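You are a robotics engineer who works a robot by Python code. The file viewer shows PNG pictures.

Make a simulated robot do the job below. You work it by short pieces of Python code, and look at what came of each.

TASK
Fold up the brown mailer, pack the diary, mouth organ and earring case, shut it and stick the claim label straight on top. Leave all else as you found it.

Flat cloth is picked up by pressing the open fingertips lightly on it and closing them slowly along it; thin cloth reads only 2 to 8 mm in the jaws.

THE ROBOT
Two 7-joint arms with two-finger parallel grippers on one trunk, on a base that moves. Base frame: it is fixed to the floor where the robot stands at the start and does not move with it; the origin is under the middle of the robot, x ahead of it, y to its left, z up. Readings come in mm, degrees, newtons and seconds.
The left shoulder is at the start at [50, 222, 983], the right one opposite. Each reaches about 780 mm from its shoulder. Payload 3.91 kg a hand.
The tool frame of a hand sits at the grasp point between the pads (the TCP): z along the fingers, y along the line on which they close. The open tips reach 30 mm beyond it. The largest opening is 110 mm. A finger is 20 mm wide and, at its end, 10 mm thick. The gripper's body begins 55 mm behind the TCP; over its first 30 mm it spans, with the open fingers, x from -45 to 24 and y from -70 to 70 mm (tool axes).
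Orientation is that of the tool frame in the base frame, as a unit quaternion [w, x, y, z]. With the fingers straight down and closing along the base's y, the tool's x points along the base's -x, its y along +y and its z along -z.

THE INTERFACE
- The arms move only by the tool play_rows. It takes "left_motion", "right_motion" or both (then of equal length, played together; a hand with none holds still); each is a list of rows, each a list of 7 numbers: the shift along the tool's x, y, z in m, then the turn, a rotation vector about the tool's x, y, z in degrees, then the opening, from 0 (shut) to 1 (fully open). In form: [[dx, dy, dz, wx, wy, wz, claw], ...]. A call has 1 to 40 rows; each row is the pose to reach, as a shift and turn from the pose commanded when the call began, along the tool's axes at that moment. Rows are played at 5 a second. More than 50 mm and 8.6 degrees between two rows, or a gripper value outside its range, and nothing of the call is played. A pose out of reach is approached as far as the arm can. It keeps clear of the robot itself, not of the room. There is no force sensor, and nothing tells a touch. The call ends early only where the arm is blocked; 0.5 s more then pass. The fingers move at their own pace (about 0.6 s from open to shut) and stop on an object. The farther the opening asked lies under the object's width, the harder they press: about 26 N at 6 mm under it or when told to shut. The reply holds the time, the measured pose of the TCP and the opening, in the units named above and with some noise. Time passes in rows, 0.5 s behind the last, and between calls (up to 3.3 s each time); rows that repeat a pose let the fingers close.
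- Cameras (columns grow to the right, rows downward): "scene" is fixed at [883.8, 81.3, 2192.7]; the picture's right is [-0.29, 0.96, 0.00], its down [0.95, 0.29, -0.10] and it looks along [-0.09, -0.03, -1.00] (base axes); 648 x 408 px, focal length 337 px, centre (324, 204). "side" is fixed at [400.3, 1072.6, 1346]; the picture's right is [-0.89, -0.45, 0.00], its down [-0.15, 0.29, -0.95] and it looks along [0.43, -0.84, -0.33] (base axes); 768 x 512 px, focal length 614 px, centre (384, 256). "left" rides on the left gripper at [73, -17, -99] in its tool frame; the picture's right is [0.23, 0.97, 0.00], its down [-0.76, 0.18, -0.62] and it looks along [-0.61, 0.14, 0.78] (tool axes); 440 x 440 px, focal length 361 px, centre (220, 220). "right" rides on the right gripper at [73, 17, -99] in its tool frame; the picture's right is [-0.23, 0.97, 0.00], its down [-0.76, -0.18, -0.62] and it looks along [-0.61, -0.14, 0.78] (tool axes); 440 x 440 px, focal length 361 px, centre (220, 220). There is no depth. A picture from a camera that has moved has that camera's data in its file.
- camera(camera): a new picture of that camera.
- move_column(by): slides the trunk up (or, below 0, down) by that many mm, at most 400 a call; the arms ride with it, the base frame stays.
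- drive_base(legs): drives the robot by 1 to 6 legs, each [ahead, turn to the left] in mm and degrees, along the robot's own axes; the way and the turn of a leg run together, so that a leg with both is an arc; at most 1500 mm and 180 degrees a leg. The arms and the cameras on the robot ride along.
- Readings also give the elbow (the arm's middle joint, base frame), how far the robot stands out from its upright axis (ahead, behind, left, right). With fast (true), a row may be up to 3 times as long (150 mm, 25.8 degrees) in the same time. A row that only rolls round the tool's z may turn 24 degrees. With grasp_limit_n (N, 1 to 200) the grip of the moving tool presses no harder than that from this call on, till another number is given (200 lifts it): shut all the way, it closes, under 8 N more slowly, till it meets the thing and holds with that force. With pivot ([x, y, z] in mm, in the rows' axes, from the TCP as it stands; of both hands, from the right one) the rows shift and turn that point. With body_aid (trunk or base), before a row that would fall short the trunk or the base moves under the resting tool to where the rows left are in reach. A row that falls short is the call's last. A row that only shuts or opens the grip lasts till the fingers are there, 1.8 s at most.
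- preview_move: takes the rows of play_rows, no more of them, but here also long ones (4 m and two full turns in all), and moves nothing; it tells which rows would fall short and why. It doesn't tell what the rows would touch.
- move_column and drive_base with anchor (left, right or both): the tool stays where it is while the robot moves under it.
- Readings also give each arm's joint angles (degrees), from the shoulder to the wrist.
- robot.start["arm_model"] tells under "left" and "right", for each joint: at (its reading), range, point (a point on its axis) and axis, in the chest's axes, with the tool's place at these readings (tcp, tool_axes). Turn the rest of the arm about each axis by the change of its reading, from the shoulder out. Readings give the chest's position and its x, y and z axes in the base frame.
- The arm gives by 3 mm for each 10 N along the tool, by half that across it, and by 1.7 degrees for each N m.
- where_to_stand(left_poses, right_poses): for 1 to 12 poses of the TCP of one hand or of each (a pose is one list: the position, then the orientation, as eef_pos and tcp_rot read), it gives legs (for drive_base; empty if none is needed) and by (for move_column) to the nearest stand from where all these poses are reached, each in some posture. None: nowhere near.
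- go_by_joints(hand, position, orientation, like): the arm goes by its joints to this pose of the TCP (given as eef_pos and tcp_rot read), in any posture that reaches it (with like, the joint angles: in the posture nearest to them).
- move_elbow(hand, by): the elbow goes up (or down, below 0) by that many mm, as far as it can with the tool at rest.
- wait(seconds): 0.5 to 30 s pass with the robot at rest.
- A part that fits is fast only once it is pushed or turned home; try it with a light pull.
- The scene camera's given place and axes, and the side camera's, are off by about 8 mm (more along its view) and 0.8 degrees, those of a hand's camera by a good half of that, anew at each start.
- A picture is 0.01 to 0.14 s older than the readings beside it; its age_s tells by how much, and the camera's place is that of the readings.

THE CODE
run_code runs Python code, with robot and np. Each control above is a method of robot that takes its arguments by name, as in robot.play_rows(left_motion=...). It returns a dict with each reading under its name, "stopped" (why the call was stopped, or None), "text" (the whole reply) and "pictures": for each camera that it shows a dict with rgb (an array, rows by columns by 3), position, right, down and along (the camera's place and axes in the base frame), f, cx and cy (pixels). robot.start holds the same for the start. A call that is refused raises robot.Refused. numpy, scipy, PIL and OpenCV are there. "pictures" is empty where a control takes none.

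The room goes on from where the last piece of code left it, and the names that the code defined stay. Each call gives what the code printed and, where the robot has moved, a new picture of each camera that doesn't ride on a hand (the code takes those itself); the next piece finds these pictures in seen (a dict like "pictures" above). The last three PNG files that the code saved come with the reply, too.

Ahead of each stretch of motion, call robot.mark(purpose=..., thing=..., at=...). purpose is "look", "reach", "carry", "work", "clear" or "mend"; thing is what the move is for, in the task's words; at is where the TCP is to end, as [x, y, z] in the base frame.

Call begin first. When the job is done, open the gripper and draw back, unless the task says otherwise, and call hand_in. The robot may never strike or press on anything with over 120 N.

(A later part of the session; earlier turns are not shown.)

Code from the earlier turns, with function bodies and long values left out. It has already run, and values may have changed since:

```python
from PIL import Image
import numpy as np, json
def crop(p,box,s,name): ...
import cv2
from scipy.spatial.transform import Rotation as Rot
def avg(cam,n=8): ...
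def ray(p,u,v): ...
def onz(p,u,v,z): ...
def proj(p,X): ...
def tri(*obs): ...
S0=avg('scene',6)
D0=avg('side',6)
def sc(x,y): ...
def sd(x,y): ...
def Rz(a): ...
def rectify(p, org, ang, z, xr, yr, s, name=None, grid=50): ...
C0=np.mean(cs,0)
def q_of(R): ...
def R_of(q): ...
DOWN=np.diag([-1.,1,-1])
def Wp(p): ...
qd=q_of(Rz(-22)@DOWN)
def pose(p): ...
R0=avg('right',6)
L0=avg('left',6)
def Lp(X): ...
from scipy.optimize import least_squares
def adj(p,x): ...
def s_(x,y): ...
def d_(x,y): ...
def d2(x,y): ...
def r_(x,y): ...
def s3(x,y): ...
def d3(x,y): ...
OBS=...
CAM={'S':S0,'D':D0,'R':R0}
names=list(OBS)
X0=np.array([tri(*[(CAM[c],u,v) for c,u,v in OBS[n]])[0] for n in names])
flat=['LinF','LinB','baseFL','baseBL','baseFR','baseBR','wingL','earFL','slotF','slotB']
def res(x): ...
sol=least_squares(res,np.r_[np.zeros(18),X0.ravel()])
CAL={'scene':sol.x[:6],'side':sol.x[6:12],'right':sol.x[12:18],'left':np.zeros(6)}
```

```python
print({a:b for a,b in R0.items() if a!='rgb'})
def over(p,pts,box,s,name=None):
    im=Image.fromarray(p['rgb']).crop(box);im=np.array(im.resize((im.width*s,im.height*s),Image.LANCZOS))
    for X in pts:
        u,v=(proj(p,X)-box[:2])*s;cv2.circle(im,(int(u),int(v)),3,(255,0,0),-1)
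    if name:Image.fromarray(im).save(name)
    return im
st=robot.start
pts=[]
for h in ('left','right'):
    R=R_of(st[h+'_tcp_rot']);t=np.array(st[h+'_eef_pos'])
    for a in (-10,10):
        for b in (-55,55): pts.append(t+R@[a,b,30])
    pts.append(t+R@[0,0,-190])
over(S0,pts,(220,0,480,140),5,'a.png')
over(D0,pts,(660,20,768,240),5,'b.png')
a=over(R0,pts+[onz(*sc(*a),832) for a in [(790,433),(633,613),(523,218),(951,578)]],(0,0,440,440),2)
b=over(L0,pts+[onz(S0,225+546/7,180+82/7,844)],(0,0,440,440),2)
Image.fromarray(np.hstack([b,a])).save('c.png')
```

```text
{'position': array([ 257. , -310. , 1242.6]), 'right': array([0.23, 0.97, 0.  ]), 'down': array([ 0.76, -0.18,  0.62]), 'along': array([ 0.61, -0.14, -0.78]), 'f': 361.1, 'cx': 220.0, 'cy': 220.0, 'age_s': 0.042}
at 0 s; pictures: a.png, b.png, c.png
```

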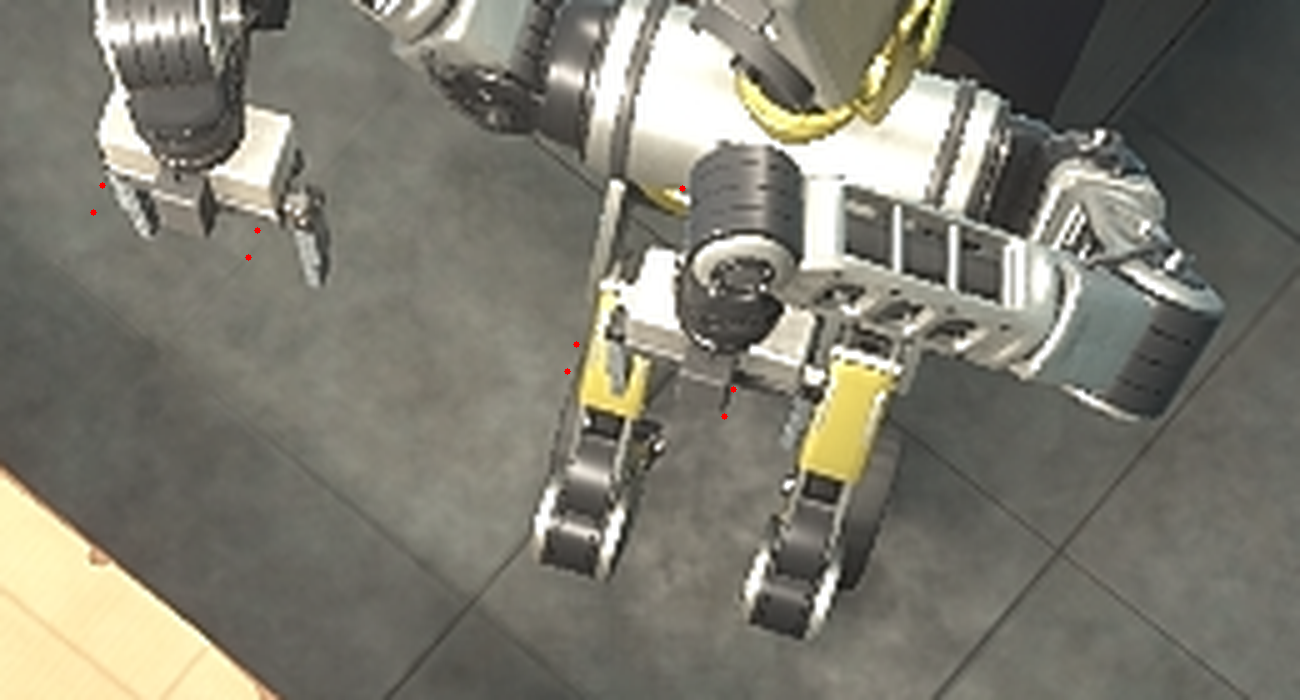

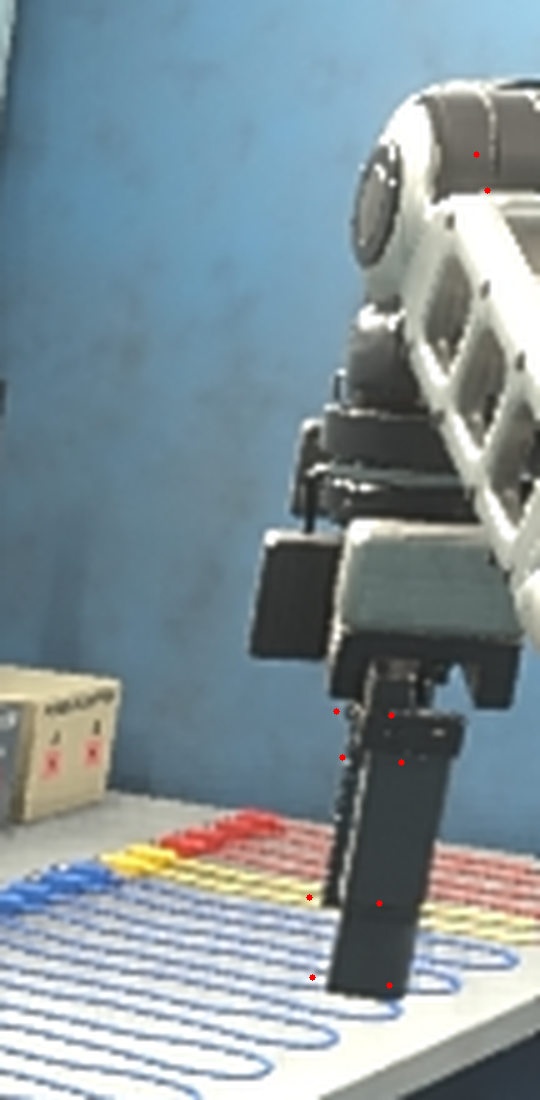

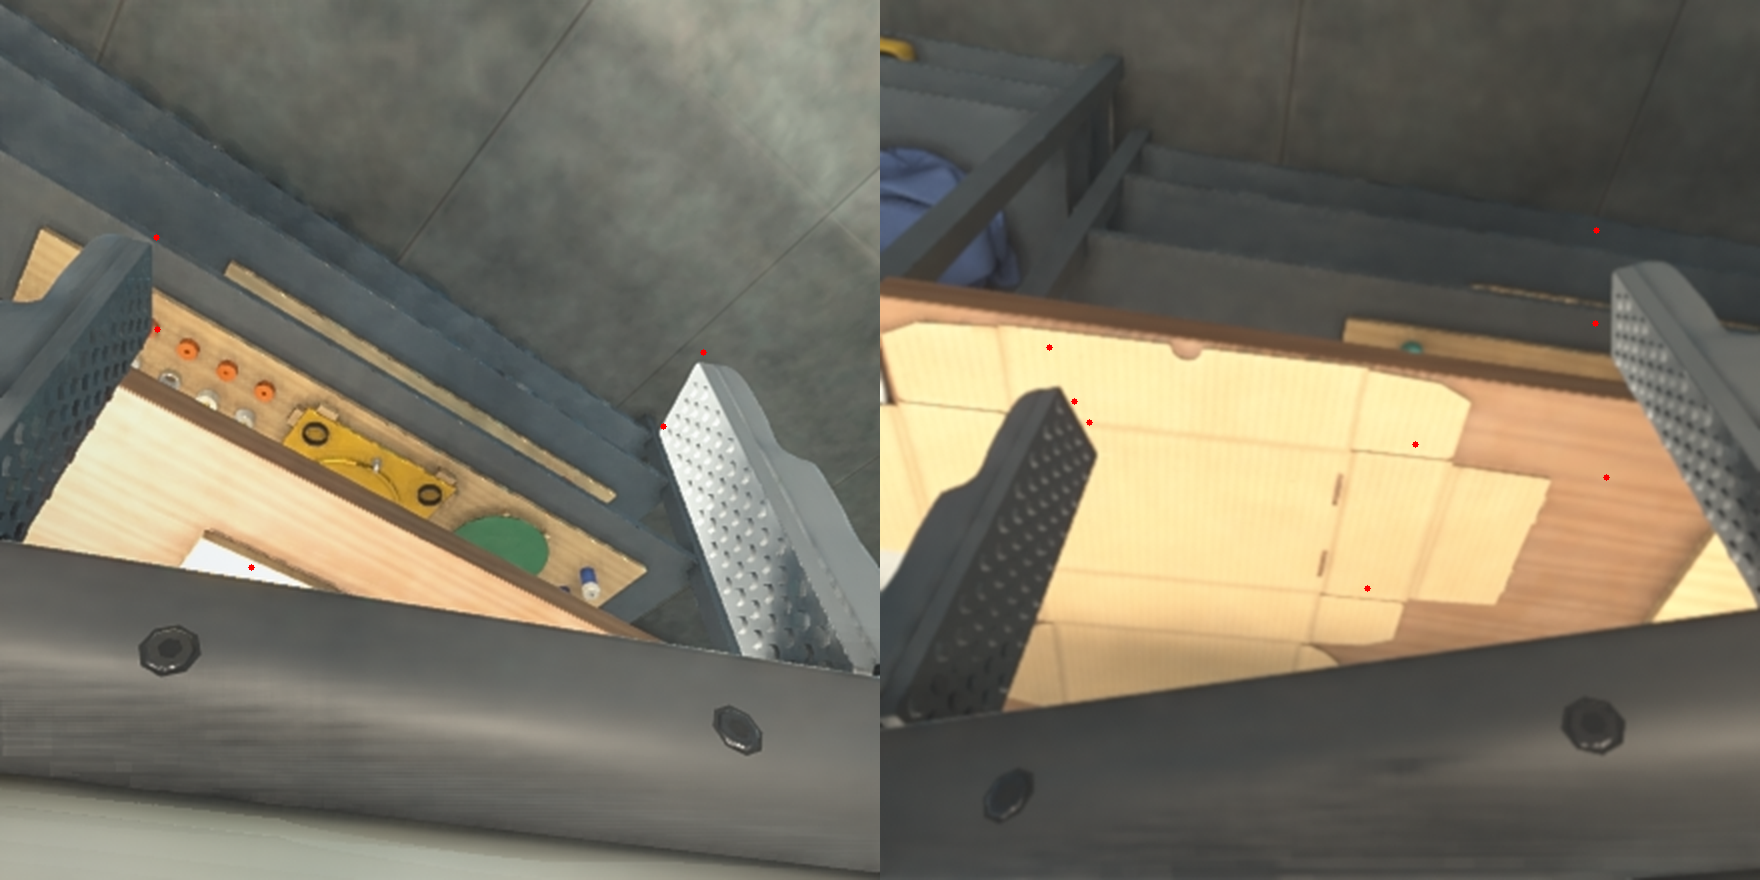

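```python
def zoom(p,box,s,step=10):
    im=Image.fromarray(p['rgb']).crop(box);im=np.array(im.resize((im.width*s,im.height*s),Image.BICUBIC))
    for u in range(-(-box[0]//step)*step,box[2],step):
        c=(u-box[0])*s;cv2.line(im,(c,0),(c,8),(255,0,0),1);cv2.putText(im,str(u),(c-10,20),0,0.35,(255,0,0),1)
        for v in range(-(-box[1]//step)*step,box[3],step): cv2.circle(im,(c,(v-box[1])*s),1,(255,0,0),-1)
    for v in range(-(-box[1]//step)*step,box[3],step):
        r=(v-box[1])*s;cv2.line(im,(0,r),(8,r),(255,0,0),1);cv2.putText(im,str(v),(9,r+4),0,0.35,(255,0,0),1)
    return im
def save(im,n): Image.fromarray(im).save(n)
save(np.vstack([np.hstack([zoom(L0,(20,105,110,195),7),zoom(L0,(320,170,410,260),7)]),np.hstack([zoom(R0,(30,180,120,270),7),zoom(R0,(350,120,440,210),7)])]),'a.png')
save(np.hstack([zoom(S0,(230,10,300,70),10),zoom(S0,(330,40,400,100),10)]),'b.png')
```

```text
at 0 s; pictures: a.png, b.png
```

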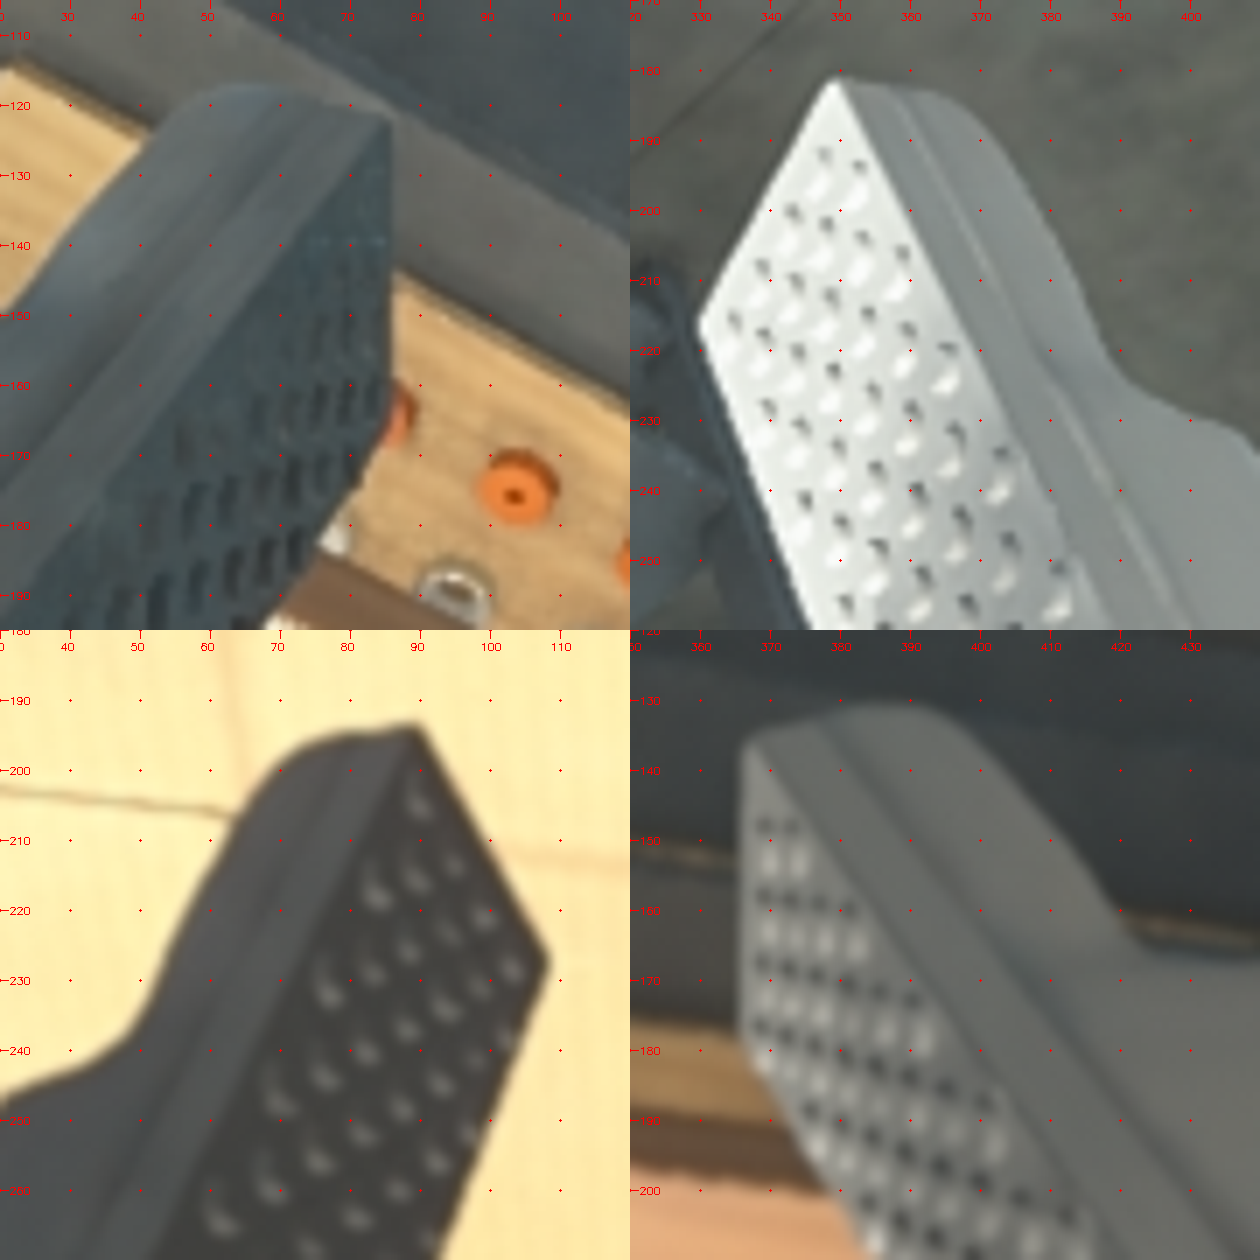

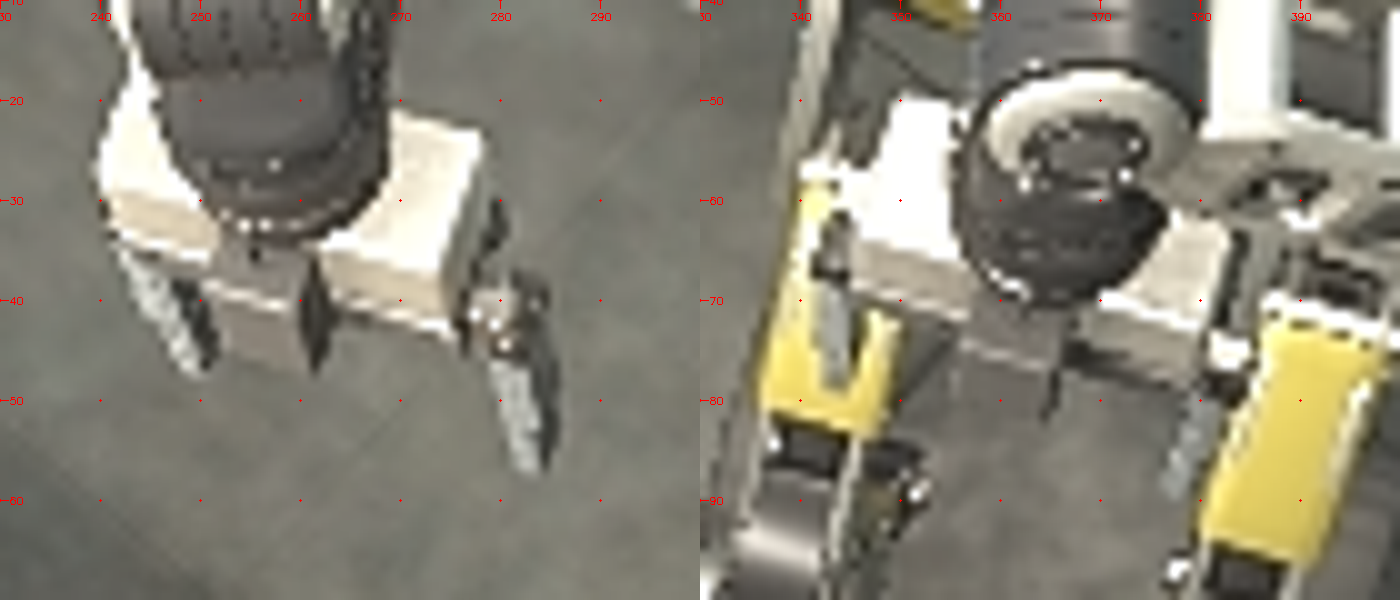

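```python
CN=['scene','side','right','left']
PIC={'S':('scene',S0),'D':('side',D0),'R':('right',R0),'L':('left',L0)}
def tp(st,h,p): return np.array(st[h+'_eef_pos'])+R_of(st[h+'_tcp_rot'])@np.array(p,float)
MOUNT={}
for h,sg in (('left',-1),('right',1)):
    p=st['pictures'][h];R=R_of(st[h+'_tcp_rot']);t=np.array(st[h+'_eef_pos'])
    MOUNT[h]=dict(p);MOUNT[h]['position']=R.T@(p['position']-t)
    for k in('right','down','along'):MOUNT[h][k]=R.T@p[k]
    print(h,[np.round(MOUNT[h][k],3).tolist() for k in('position','right','down','along')])
PIC['Lm']=('left',MOUNT['left']);PIC['Rm']=('right',MOUNT['right'])
KN=[('Lm',[10,-55,30],75.8,121.3,.7),('Lm',[-10,-55,30],76,166,1.),('Lm',[10,55,30],349.3,180.7,.7),('Lm',[-10,55,30],329.6,215.8,.7),
('Rm',[10,-55,30],89.5,193,.7),('Rm',[-10,-55,30],108.8,227.5,.7),('Rm',[10,55,30],366.3,136,.7),('Rm',[-10,55,30],365.7,179.5,.7),
('S',tp(st,'right',[-10,-55,30]),250.5,47.8,.7),('S',tp(st,'right',[-10,55,30]),282.7,57.5,.7),('S',tp(st,'left',[-10,-55,30]),344.5,79.3,.7),('S',tp(st,'left',[-10,55,30]),376.3,89.7,.7),
('D',tp(st,'left',[-10,62,30]),726,218.4,1.),('D',tp(st,'left',[10,62,30]),741,219.4,1.)]
OBS['tray1'].append(('L',102,265.5))
def BA(show=True):
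    global CAL,PT
    names=list(OBS);X0=np.array([tri(*[(adj(PIC[c][1],CAL[PIC[c][0]]),u,v) for c,u,v in OBS[n]])[0] for n in names])
    def res(x):
        cams={c:adj(p,x[6*CN.index(cn):6*CN.index(cn)+6]) for c,(cn,p) in PIC.items()};X=x[24:].reshape(-1,3);r=[]
        for n,Xn in zip(names,X):
            for c,u,v in OBS[n]: r+=list((proj(cams[c],Xn)-[u,v])/(0.5 if n in flat or 'tray' in n else 1.5))
        for c,Xk,u,v,s in KN: r+=list((proj(cams[c],Xk)-[u,v])/s)
        for i,s in enumerate([(9,.8),(9,.8),(4,.5),(4,.5)]): r+=list(x[6*i:6*i+3]/s[0])+list(x[6*i+3:6*i+6]/s[1])
        zs=np.array([X[names.index(n),2] for n in flat]);r+=list((zs-zs.mean())/0.5)
        return np.array(r)
    sol=least_squares(res,np.r_[np.concatenate([CAL[c] for c in CN]),X0.ravel()])
    CAL={c:sol.x[6*i:6*i+6] for i,c in enumerate(CN)};PT=dict(zip(names,sol.x[24:].reshape(-1,3)))
    if show:
        print(sol.x[:24].reshape(4,6),sol.cost)
        for n in names: print(n,PT[n],Lp(PT[n]))
BA()
for c,Xk,u,v,s in KN: print(c,proj(adj(PIC[c][1],CAL[PIC[c][0]]),Xk)-[u,v])
```

```text
left [[74.596, -16.496, -98.118], [0.228, 0.974, -0.003], [-0.761, 0.176, -0.624], [-0.607, 0.144, 0.781]]
right [[73.2, 17.0, -98.7], [-0.227, 0.974, -0.001], [-0.762, -0.178, -0.623], [-0.607, -0.14, 0.782]]
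[[-8.3   0.28  7.5   0.91 -1.18 -0.91]
 [-5.6  -1.98 -3.35  0.04  0.02  0.12]
 [-1.34 -7.52  1.42  0.08 -0.39  0.06]
 [ 1.75 -3.45 -0.27 -0.88 -0.24 -0.49]] 37.54536548200651
LinF [ 651.96 -224.64  820.32] [-63.42 229.47 820.32]
LinB [ 791.94 -277.48  820.48] [ 86.16 232.91 820.48]
baseFL [ 588.38 -367.11  820.32] [-69.    73.56 820.32]
baseBL [ 743.08 -427.33  820.3 ] [ 97.    75.67 820.3 ]
baseFR [ 497.8  -599.74  820.37] [ -65.84 -176.06  820.37]
baseBR [ 651.19 -660.36  820.47] [  99.09 -174.82  820.47]
wingL [ 952.17 -448.48  820.35] [298.78 134.39 820.35]
earFL [ 564.54 -276.4   820.46] [-125.09  148.73  820.46]
tc [ 393.21 -645.76  817.18] [-145.57 -257.92  817.18]
slotF [ 623.45 -386.51  820.45] [-29.21  68.71 820.45]
slotB [ 704.1  -417.68  820.45] [ 57.23  70.01 820.45]
tray1 [725.44 -94.16 830.16] [-44.17 377.97 830.16]
tray2 [839.63 180.63 829.22] [-41.23 675.54 829.22]
tray3 [1217.09   16.91  832.93] [370.07 665.13 832.93]
leg1 [ 511.99 -662.1     7.  ] [ -29.32 -228.57    7.  ]
leg2 [ 406.54 -665.41   -2.4 ] [-125.85 -271.14   -2.4 ]
sh1 [ 515.94 -657.57  416.59] [ -27.36 -222.89  416.59]
sh2 [ 517.94 -657.87  213.31] [ -25.39 -222.42  213.31]
board [ 695.77 -384.05  426.32] [ 36.91  98.08 426.32]
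Lm [-0.06 -0.21]
Lm [0.54 0.54]
Lm [ 0.18 -0.77]
Lm [-0.37  0.66]
Rm [-0.22 -0.77]
Rm [0.78 1.21]
Rm [-0.21 -1.13]
Rm [-0.25  0.73]
S [ 0.51 -0.3 ]
S [-1.03 -1.02]
S [0.47 0.35]
S [ 0.13 -0.78]
D [-1.23 -0.5 ]
D [-0.73  0.11]
at 0 s; pictures: none, as the robot has not moved
```

```python
def cal(p,cn): return adj(p,CAL[cn])
Sc=cal(S0,'scene');Dc=cal(D0,'side')
e1=onz(Sc,120+512/6,70+68/6,818);e2=onz(Sc,476.5,307,818);print(e1,e2,np.degrees(np.arctan2(*(e2-e1)[[1,0]])))
TA=np.degrees(np.arctan2(*(e2-e1)[[1,0]]))-90
TO=np.array([e1[0],e1[1],818.])
def T2W(p): return np.array(p,float)@Rz(TA).T+TO
def W2T(p): return (np.array(p,float)-TO)@Rz(TA)
for n in PT: print(n,W2T(PT[n]))
print('robot',W2T([0.8,1.8,0]),TA)
rectify(Sc,TO,TA,820,(-50,620),(-120,620),1.7,'a.png')
rectify(cal(R0,'right'),TO,TA,820,(-30,350),(-20,560),2.2,'b.png')
AM=st['arm_model']
def fk(h,q,full=False):
    m=AM[h];R=np.eye(3);t=np.zeros(3);P=[];A=[]
    for i in range(7):
        a=np.array(m['axis'][i]);a=a/np.linalg.norm(a);p=np.array(m['point'][i])
        P.append(R@p+t);A.append(R@a)
        Ri=Rot.from_rotvec(a*np.radians(q[i]-m['at'][i])).as_matrix()
        t=R@(p-Ri@p)+t;R=R@Ri
    pos=R@np.array(m['tcp'])+t;Rt=R@np.array(m['tool_axes']).T
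    return (pos,Rt,np.array(P),np.array(A)) if full else (pos,Rt)
for h in ('left','right'):
    print(h,*fk(h,np.zeros(7),True),sep='\n')
```

```text
[ 393.16 -645.4   818.  ] [950.28 693.4  818.  ] 67.40575868875221
LinF [ 77.28 487.9    2.32]
LinB [226.83 492.89   2.48]
baseFL [ 73.33 331.93   2.32]
baseBL [239.29 335.77   2.3 ]
baseFR [79.07 82.36  2.37]
baseBR [243.98  85.32   2.47]
wingL [440.46 396.58   2.35]
earFL [ 16.46 406.52   2.46]
tc [ 0.19 -0.32 -0.82]
slotF [113.16 327.5    2.45]
slotB [199.59 329.7    2.45]
tray1 [ 95.   636.59  12.16]
tray2 [ 94.84 934.17  11.22]
tray3 [506.24 928.03  14.93]
leg1 [ 116.13   30.24 -811.  ]
leg2 [  20.05  -13.34 -820.4 ]
sh1 [ 118.04   35.94 -401.41]
sh2 [ 120.     36.43 -604.69]
board [ 178.98  357.55 -391.68]
robot [-610.9   446.78 -818.  ] -22.594241311247785
left
[  50.12  222.16 -775.56]
[[-1.  0.  0.]
 [ 0.  1. -0.]
 [-0. -0. -1.]]
[[  50.    157.8     0.  ]
 [  50.    222.2     0.  ]
 [  50.02  222.27  -89.29]
 [  70.05  222.22 -297.61]
 [  50.08  222.23 -389.73]
 [  50.09  222.23 -585.56]
 [  50.11  222.23 -640.56]]
[[ 0. -1.  0.]
 [ 1.  0. -0.]
 [-0.  0.  1.]
 [-0. -1.  0.]
 [-0.  0.  1.]
 [-0. -1.  0.]
 [-0.  0.  1.]]
right
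[  49.83 -222.16 -775.64]
[[-1. -0. -0.]
 [-0.  1.  0.]
 [ 0.  0. -1.]]
[[  50.   -157.8     0.  ]
 [  50.   -222.2     0.  ]
 [  50.02 -222.16  -89.37]
 [  69.97 -222.21 -297.62]
 [  49.96 -222.14 -389.75]
 [  49.85 -222.17 -585.64]
 [  49.84 -222.16 -640.64]]
[[ 0. -1.  0.]
 [-1.  0.  0.]
 [-0.  0. -1.]
 [ 0. -1. -0.]
 [-0.  0. -1.]
 [ 0. -1. -0.]
 [-0.  0. -1.]]
at 0 s; pictures: a.png, b.png
```

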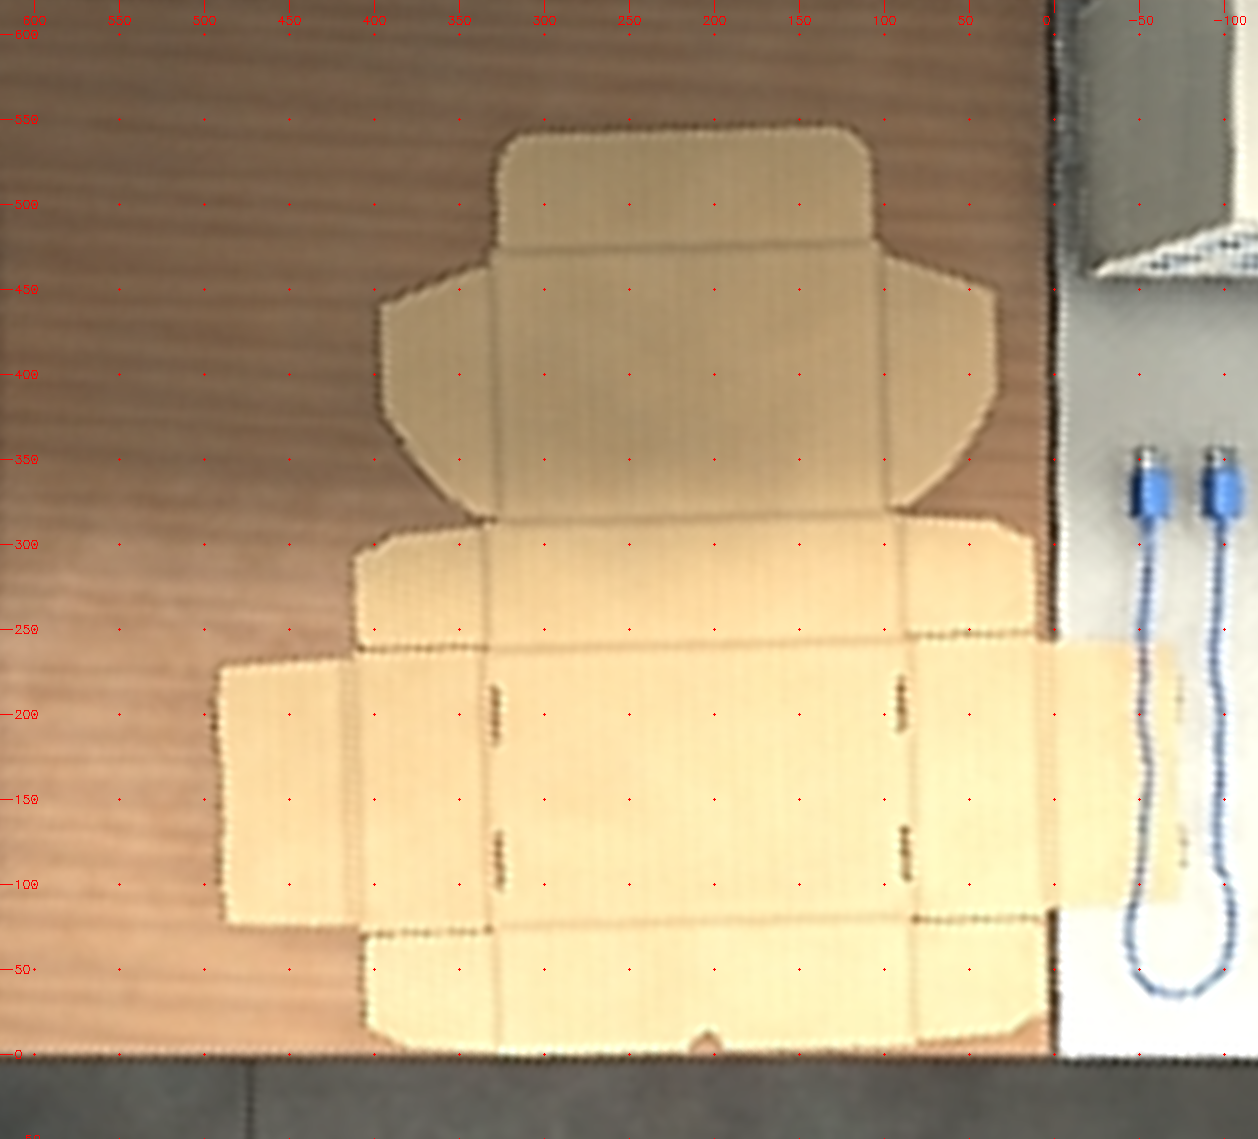

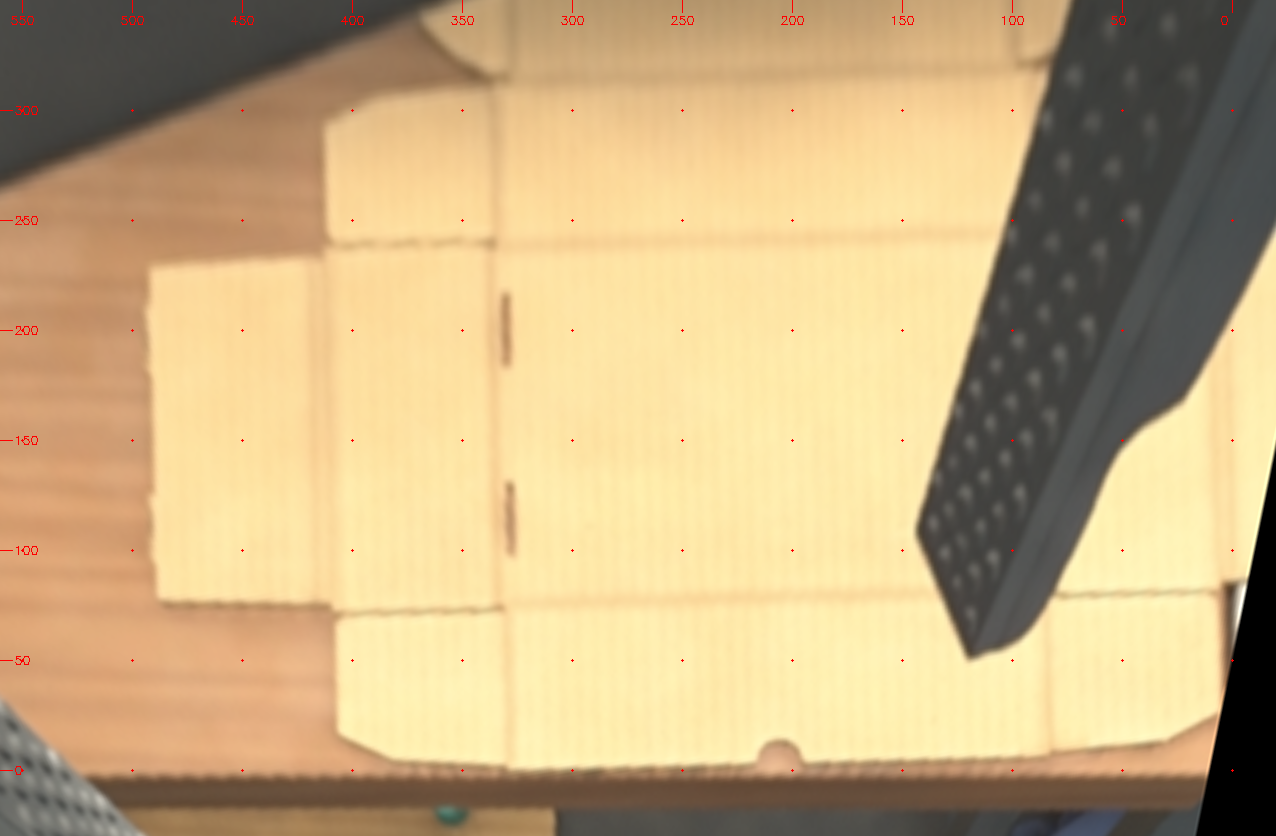

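```python
np.set_printoptions(precision=1)
Lm=cal(MOUNT['left'],'left')
def onx(p,u,v,x):
    o,d=ray(p,u,v); return o+d*(x-o[0])/d[0]
for uv in [(349.3,180.7),(356,182),(364,183),(370,188),(380,203),(388,219),(393,226),(408,232),(425,262),(439,290),(387,260),(420,325)]:
    print(uv,onx(Lm,*uv,10),onx(Lm,*uv,12))
def S3(x,y):return (Sc,225+x/7,180+y/7)
def D3(x,y):return (Dc,270+x/5,230+y/5)
for n,a,b in [('diary1',(656,273),(875,386)),('diary2',(729,438),(628,411)),('diary3',(620,489),(587,345)),('diary4',(546,317),(829,323)),
 ('lab1',(432,365),(778,139)),('lab2',(541,452),(652,184)),('lab3',(407,618),(477,116)),('lab4',(296,528),(600,79)),('disp1',(403,680),(406,115)),('disp2',(240,543),(595,63)),
 ('case',(325,768),(320,165)),('harm1',(572,665),(375,298)),('harm2',(520,800),(225,265))]:
    X,e=tri(S3(*a),D3(*b));print(n,W2T(X),e)
rectify(Sc,TO,TA,845,(50,560),(600,980),2.2,'a.png')
print(W2T(onz(Sc,60,260,818)))
# shelf above bench / wall
for uv in [(285,255),(500,210),(5,335)]: print(W2T(onz(Dc,*uv,818)))
```

```text
(349.3, 180.7) [10.  54.7 29.3] [12.  52.7 25.6]
(356, 182) [10.  57.8 29.4] [12.  55.6 25.7]
(364, 183) [10.  61.6 30. ] [12.  59.3 26.3]
(370, 188) [10.  63.2 26.9] [12.  60.9 23.3]
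(380, 203) [10.  64.1 16.9] [12.  61.7 13.6]
(388, 219) [10.  63.6  7. ] [12.  61.3  3.9]
(393, 226) [10.  64.1  3.1] [12.  61.8  0.2]
(408, 232) [10.  69.3  1.3] [12.  66.8 -1.6]
(425, 262) [ 10.   68.9 -13.6] [ 12.   66.4 -16.1]
(439, 290) [ 10.   67.9 -25.4] [ 12.   65.4 -27.5]
(387, 260) [ 10.   54.3 -16.1] [ 12.   52.2 -18.5]
(420, 325) [ 10.   54.7 -39.8] [ 12.   52.7 -41.5]
diary1 [137.9 757.8  26.7] [1.2, 1.2]
diary2 [182.9 850.5  27.4] [2.2, 2.2]
diary3 [243.6 821.2  28.2] [1.0, 1.0]
diary4 [196.9 725.8  27. ] [0.6, 0.6]
lab1 [255.5 701.3  89. ] [0.3, 0.3]
lab2 [253.2 777.   86.7] [0.8, 0.8]
lab3 [366.5 780.2  88.6] [1.1, 1.1]
lab4 [369.7 703.7  89. ] [1.6, 1.6]
disp1 [392.9 800.   86.7] [1.2, 1.2]
disp2 [395.2 685.3  86.7] [1.1, 1.1]
case [464.2 797.   42.6] [1.6, 1.6]
harm1 [334.3 863.8  32.7] [0.8, 0.8]
harm2 [408.9 890.   32.3] [1.2, 1.2]
[942.9  59.7   0. ]
[700.1 790.1   0. ]
[628.5 -13.5   0. ]
[ 643.4 1456.8    0. ]
at 0 s; pictures: a.png
```

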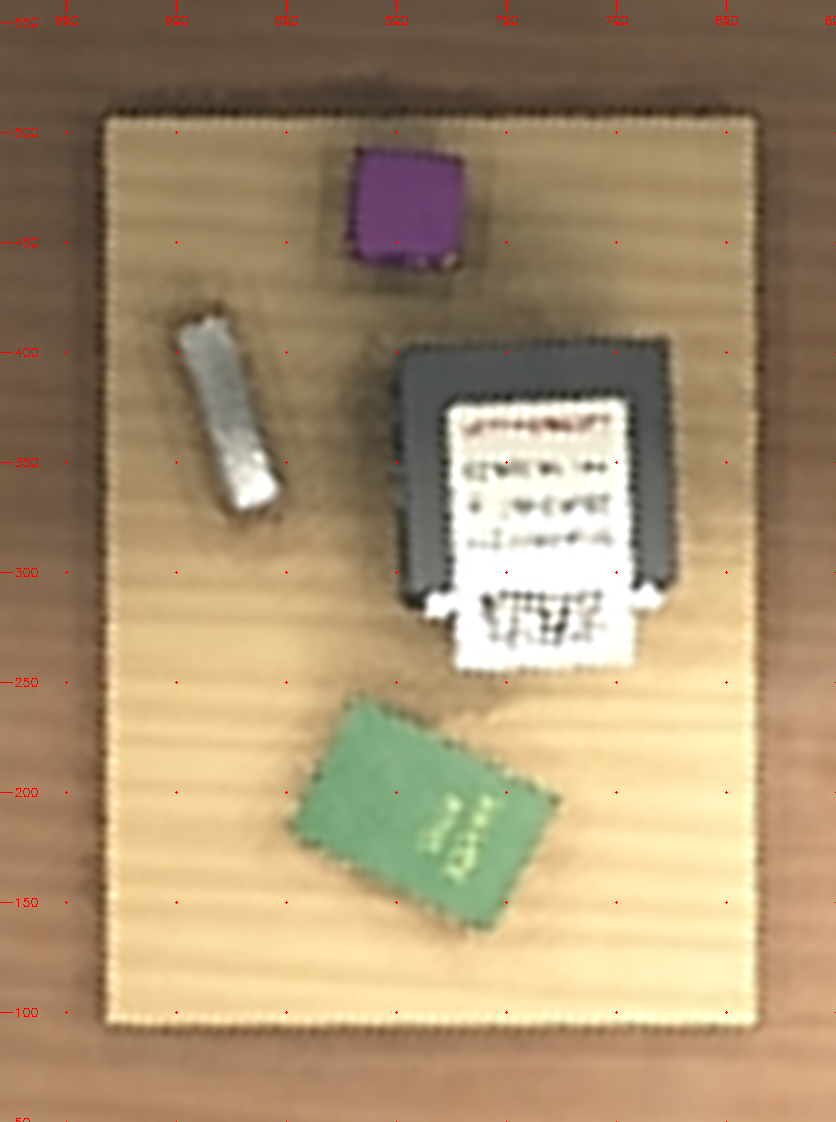

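```python
import time
def rod(a,t):
    K=np.array([[0,-a[2],a[1]],[a[2],0,-a[0]],[-a[1],a[0],0]]);return np.eye(3)+np.sin(t)*K+(1-np.cos(t))*K@K
KIN={}
for h,sg in(('left',1),('right',-1)):
    pos,Rt,P_,A_=fk(h,np.zeros(7),True);KIN[h]=(pos,np.round(Rt),P_,np.round(A_))
LIM=np.array(AM['left']['range'])
def fk2(h,q):
    pos,Rt,P_,A_=KIN[h];R=np.eye(3);t=np.zeros(3);P=np.zeros((7,3));A=np.zeros((7,3))
    for i in range(7):
        P[i]=R@P_[i]+t;A[i]=R@A_[i];Ri=rod(A_[i],np.radians(q[i]));t=R@(P_[i]-Ri@P_[i])+t;R=R@Ri
    return R@pos+t,R@Rt,P,A
def margin(q): return float(np.min(np.minimum(q-LIM[:,0],LIM[:,1]-q)))
def ik(h,p,R,q0,it=40,null=0.0):
    q=np.array(q0,float)
    for k in range(it):
        pc,Rc,P,A=fk2(h,q);E=R@Rc.T
        w=Rot.from_matrix(E).as_rotvec();e=np.r_[(p-pc)/200,w]
        J=np.vstack([np.cross(A,pc-P).T/200,A.T]);Ji=J.T@np.linalg.inv(J@J.T+1e-3*np.eye(6))
        d=Ji@e
        if null and k<it-6:
            g=np.exp(-(q-LIM[:,0])/15)-np.exp(-(LIM[:,1]-q)/15);d+=(np.eye(7)-Ji@J)@g*null
        d*=min(1,0.5/max(1e-9,np.abs(d).max()));q=np.clip(q+np.degrees(d),LIM[:,0],LIM[:,1])
        if np.abs(e).max()<1e-3 and (not null or k>=it-6):break
    pc,Rc,P,A=fk2(h,q);err=np.linalg.norm(p-pc)+200*np.linalg.norm(Rot.from_matrix(R@Rc.T).as_rotvec())
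    return q,err
def unit(v): v=np.array(v,float);return v/np.linalg.norm(v)
def ori(z,x):
    z=unit(z);x=np.array(x,float);x=unit(x-z*(x@z));return np.stack([x,np.cross(z,x),z],1)
def dirn(az,el): # pointing direction: az from +x toward +y, el below horizontal
    a,e=np.radians([az,el]);return np.array([np.cos(a)*np.cos(e),np.sin(a)*np.cos(e),-np.sin(e)])
UP=np.array([0,0,1.])
def best(h,tipT,R,stand,col,n=6):
    Rs=Rz(stand[2]);p=Rs.T@(np.array(tipT,float)-30*R[:,2]-[stand[0],stand[1],982.7+col-818]);Rc=Rs.T@R
    out=[]
    for s in [[20,40,-30,80,0,0,0],[20,40,-30,80,90,60,0],[20,40,-30,80,-90,60,0],[20,40,-30,80,0,-60,90],[20,40,-30,80,0,-60,-90],[20,40,30,80,0,60,0]][:n]:
        q,e=ik(h,p,Rc,s,30,0.5)
        if e<2: out.append((round(margin(q)),q.round(0)))
    out.sort(key=lambda a:-a[0]);return out
Bc=np.array([45,320,0.])
K=[('left','drag0',[175,225,2],ori([0,0,-1],[0,1,0])),('left','drag1',Bc+[15,15,2],ori([0,0,-1],[0,1,0])),('left','seesaw',Bc+[-45,15,2],ori([0,0,-1],[0,1,0])),
('right','front0',Bc+[-140,-60,-20],ori(dirn(35,20),UP)),('right','front1',Bc+[-60,-60,60],ori(dirn(35,35),UP)),
('right','ear',Bc+[120,-165,10],ori(dirn(90,35),UP)),('right','back1',Bc+[65,-100,60],ori(dirn(120,40),UP)),
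('right','side0',Bc+[-65,-175,-15],ori(dirn(30,20),UP)),('right','side1',Bc+[0,-135,60],ori(dirn(60,45),UP)),('right','pinch',Bc+[0,-120,30],ori([0,0,-1],[-1,0,0]))]
t0=time.time()
for sx,col in[(-300,120),(-300,220),(-350,160)]:
    print(sx,col)
    for h,n,t,R in K:
        o=best(h,t,R,(sx,320,0),col);print('  ',h,n,*o[:2])
print(time.time()-t0)
```

```text
-300 120
   left drag0 (14, array([ 84.,  -9., -94.,  57.,  86., -84., -24.])) (14, array([  80.,   -9.,  -87.,   57., -101.,   88.,  155.]))
   left drag1 (34, array([ 88.,  19., -99., 108.,  85., -81.,  -0.])) (34, array([ 87.,  19., -99., 108.,  84., -81.,  -1.]))
   left seesaw (25, array([  88.,   18., -101.,  119.,   83.,  -81.,   12.])) (25, array([  88.,   18., -101.,  119.,   83.,  -81.,   12.]))
   right front0 (3, array([ -24.,   55.,  -69.,  141.,  -75.,  -44., -100.])) (3, array([-40.,  49., -51., 141., 106.,  33.,  75.]))
   right front1
   right ear (44, array([ 42.,  51., -47.,  85., -65.,  71., -76.])) (43, array([  80.,   57., -104.,   85.,  -32.,   53.,  -94.]))
   right back1 (40, array([  91.,   44., -107.,   87.,  -36.,   70.,  -95.])) (31, array([ 65.,  44., -69.,  87., -58.,  84., -82.]))
   right side0 (4, array([-27.,  79., -48., 140., -75., -41., -69.])) (4, array([-59.,  51.,  -6., 140., 117.,  12.,  86.]))
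   right side1 (3, array([  32.,   77.,  -47.,  141., -108.,   45.,   -1.])) (3, array([  15.,   70.,  -27.,  141., -108.,   53.,   -4.]))
   right pinch (21, array([ 87.,  41., -94., 123.,  85., -86.,  82.])) (21, array([ 90.,  41., -97., 123.,  86., -84.,  83.]))
-300 220
   left drag0 (11, array([ 69., -12., -90.,  46.,  72., -79., -30.])) (11, array([  67.,  -12.,  -85.,   46., -113.,   81.,  149.]))
   left drag1 (34, array([ 68.,  18., -97., 100.,  67., -81.,  -5.])) (34, array([ 68.,  18., -96., 100.,  67., -81.,  -5.]))
   left seesaw (32, array([  67.,   19., -100.,  111.,   63.,  -83.,    6.])) (32, array([  66.,   19., -100.,  111.,   63.,  -83.,    6.]))
   right front0 (25, array([-21.,  48., -68., 119., -90., -39., -79.])) (24, array([ -42.,   37.,  -42.,  119., -106.,  -20.,  -73.]))
   right front1 (1, array([  16.,   54.,  -83.,  143.,  -25.,  -59., -116.])) (1, array([ 11.,  53., -77., 143., 156.,  58.,  61.]))
   right ear (48, array([  64.,   49.,  -99.,   71.,  -30.,   52., -106.])) (47, array([ 36.,  43., -49.,  71., -67.,  68., -90.]))
   right back1 (44, array([  76.,   40., -103.,   78.,  -42.,   67., -103.])) (33, array([ 53.,  39., -67.,  78., -66.,  82., -92.]))
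   right side0 (25, array([-30.,  60., -43., 119.,  84.,  30., 124.])) (25, array([-25.,  62., -49., 119., -94., -33., -56.]))
   right side1 (13, array([  18.,   70.,  -52.,  131., -122.,   35.,   -6.])) (13, array([   3.,   63.,  -33.,  131., -120.,   43.,  -14.]))
   right pinch (27, array([ 65.,  40., -90., 117.,  66., -85.,  78.])) (25, array([ 59.,  39., -83., 117.,  63., -90.,  76.]))
-350 160
   left drag0 (2, array([ 77., -21., -88.,  25.,  79., -82., -44.])) (2, array([ 76., -21., -81.,  25.,  72., -84., -44.]))
   left drag1 (34, array([ 80.,  17., -97.,  94.,  80., -81., -11.])) (33, array([ 79.,  17., -96.,  94.,  79., -82., -11.]))
   left seesaw (34, array([ 80.,  19., -99., 107.,  77., -81.,   1.])) (34, array([ 80.,  19., -99., 107.,  77., -81.,   0.]))
   right front0 (12, array([-19.,  51., -61., 132., -67., -36., -99.])) (12, array([-33.,  43., -44., 132., 118.,  24.,  70.]))
   right front1
   right ear (45, array([  74.,   45., -102.,   65.,  -27.,   59., -101.])) (42, array([ 50.,  41., -55.,  65., -63.,  73., -87.]))
   right back1 (39, array([  84.,   35., -105.,   67.,  -35.,   76., -103.])) (28, array([ 67.,  35., -74.,  67., -58.,  87., -93.]))
   right side0 (15, array([-23.,  67., -40., 129., -69., -27., -73.])) (15, array([-37.,  56., -22., 129., 119.,  15.,  92.]))
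   right side1 (16, array([  42.,   69.,  -61.,  128., -107.,   42.,   -7.])) (16, array([  21.,   62.,  -36.,  128., -109.,   53.,  -12.]))
   right pinch (31, array([ 81.,  38., -93., 110.,  80., -84.,  73.])) (28, array([ 77.,  38., -89., 110.,  78., -87.,  73.]))
5.594353914260864
at 0 s; pictures: none, as the robot has not moved
```

```python
def arcs(x,y,h,legs):
    for d,t in legs:
        tr=np.radians(t);c=d*(np.sinc(tr/2/np.pi));a=np.radians(h)+tr/2
        x+=c*np.cos(a);y+=c*np.sin(a);h+=t
    return x,y,h
tgt=T2W([-330,315,0]);print(tgt)
def f(v):
    x,y,h=arcs(0.8,1.8,0,[[v[0],v[2]],[v[1],TA-v[2]]]);return [x-tgt[0],y-tgt[1],0.01*(v[0]-v[1]-60)]
v=least_squares(f,[200,200,-70]).x;legs=[[float(v[0]),float(v[2])],[float(v[1]),float(TA-v[2])]];print(legs)
LAST=None
def show(r):
    global LAST;LAST=r
    for h in('left','right'):
        R=Rz(-TA)@R_of(r[h+'_tcp_rot']);p=W2T(r[h+'_eef_pos'])
        print(h,'tipT',p+30*R[:,2],'z',np.round(R[:,2],2).tolist(),'x',np.round(R[:,0],2).tolist(),'open',r[h+'_opening'],'q',np.round(r[h+'_joint angles']).astype(int).tolist())
    print('t',r['time_s'],'stopped',r['stopped'],'chest',W2T(r['chest position']),r['robot x, y, heading'],r['trunk travel left (down, up)'],r['stands out'])
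robot.mark(purpose='reach',thing='brown mailer',at=[float(a) for a in T2W([0,325,319])])
r=robot.drive_base(legs=legs);show(r);print(r['text'])
```

```text
[ 209.5 -227.8  818. ]
[[198.38304085893833, -85.93358258782284], [138.38304085893833, 63.339341276575055]]
left tipT [ 11.2 323.9 287.3] z [0.0, 0.0, -1.0] x [-1.0, -0.0, -0.0] open 110.0 q [134, 10, -82, 72, -50, 115, -105]
right tipT [ -0.7 -14.6 294.6] z [0.0, 0.0, -1.0] x [-1.0, -0.0, 0.0] open 109.9 q [-7, 135, 39, 84, -43, 114, -155]
t 7.0 stopped None chest [-330.5  312.7  165.1] [210.0, -230.8, -22.4] [-225.0, 257.0] [386.0, 293.0, 319.0, 494.0]
time_s: 7.0
left_eef_pos: [527.9, -350.7, 1135.3]
left_tcp_rot: [0.001, 0.195, 0.981, 0.0]
left_opening: 110.0
left_joint angles: [134.3, 9.9, -81.5, 72.1, -49.7, 115.1, -105.0]
left_elbow: [546.0, -96.1, 1192.7]
right_eef_pos: [386.9, -658.6, 1142.6]
right_tcp_rot: [0.0, 0.195, 0.981, 0.0]
right_opening: 109.9
right_joint angles: [-7.0, 135.4, 39.3, 84.4, -42.6, 114.5, -155.3]
right_elbow: [130.7, -655.7, 1201.7]
trunk travel left (down, up): [-225.0, 257.0]
robot x, y, heading: [210.0, -230.8, -22.4]
stands out: [386.0, 293.0, 319.0, 494.0]
chest position: [208.2, -229.7, 983.1]
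chest axes: [[0.9231, -0.3844, -0.0001], [0.3844, 0.9231, 0.0], [0.0001, -0.0001, 1.0]]
at 7 s; pictures: scene, side
```

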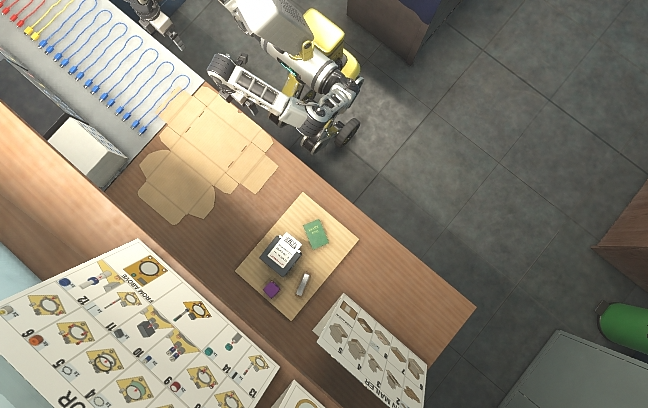

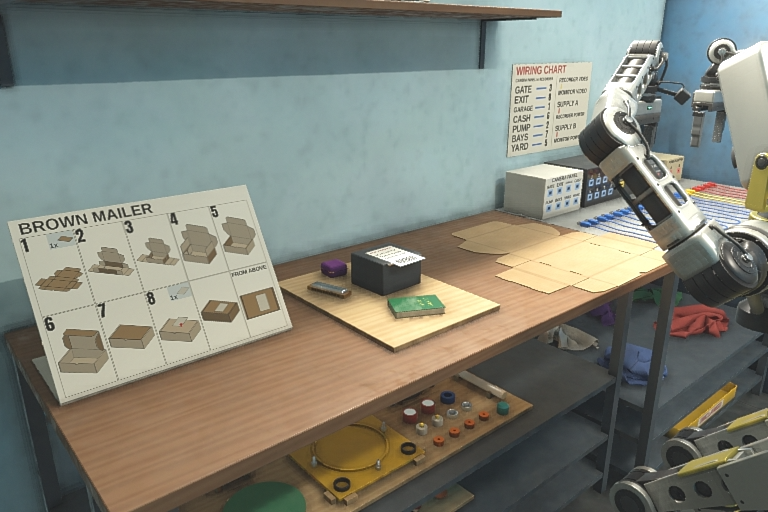

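```python
L1=avg('left',4);R1=avg('right',4)
save(zoom(L1,(0,0,440,300),3,20),'a.png');save(zoom(R1,(0,0,440,320),3,20),'b.png')
D1=avg('side',4);save(zoom(D1,(620,30,768,170),7),'c.png')
```

```text
at 7 s; pictures: a.png, b.png, c.png
```

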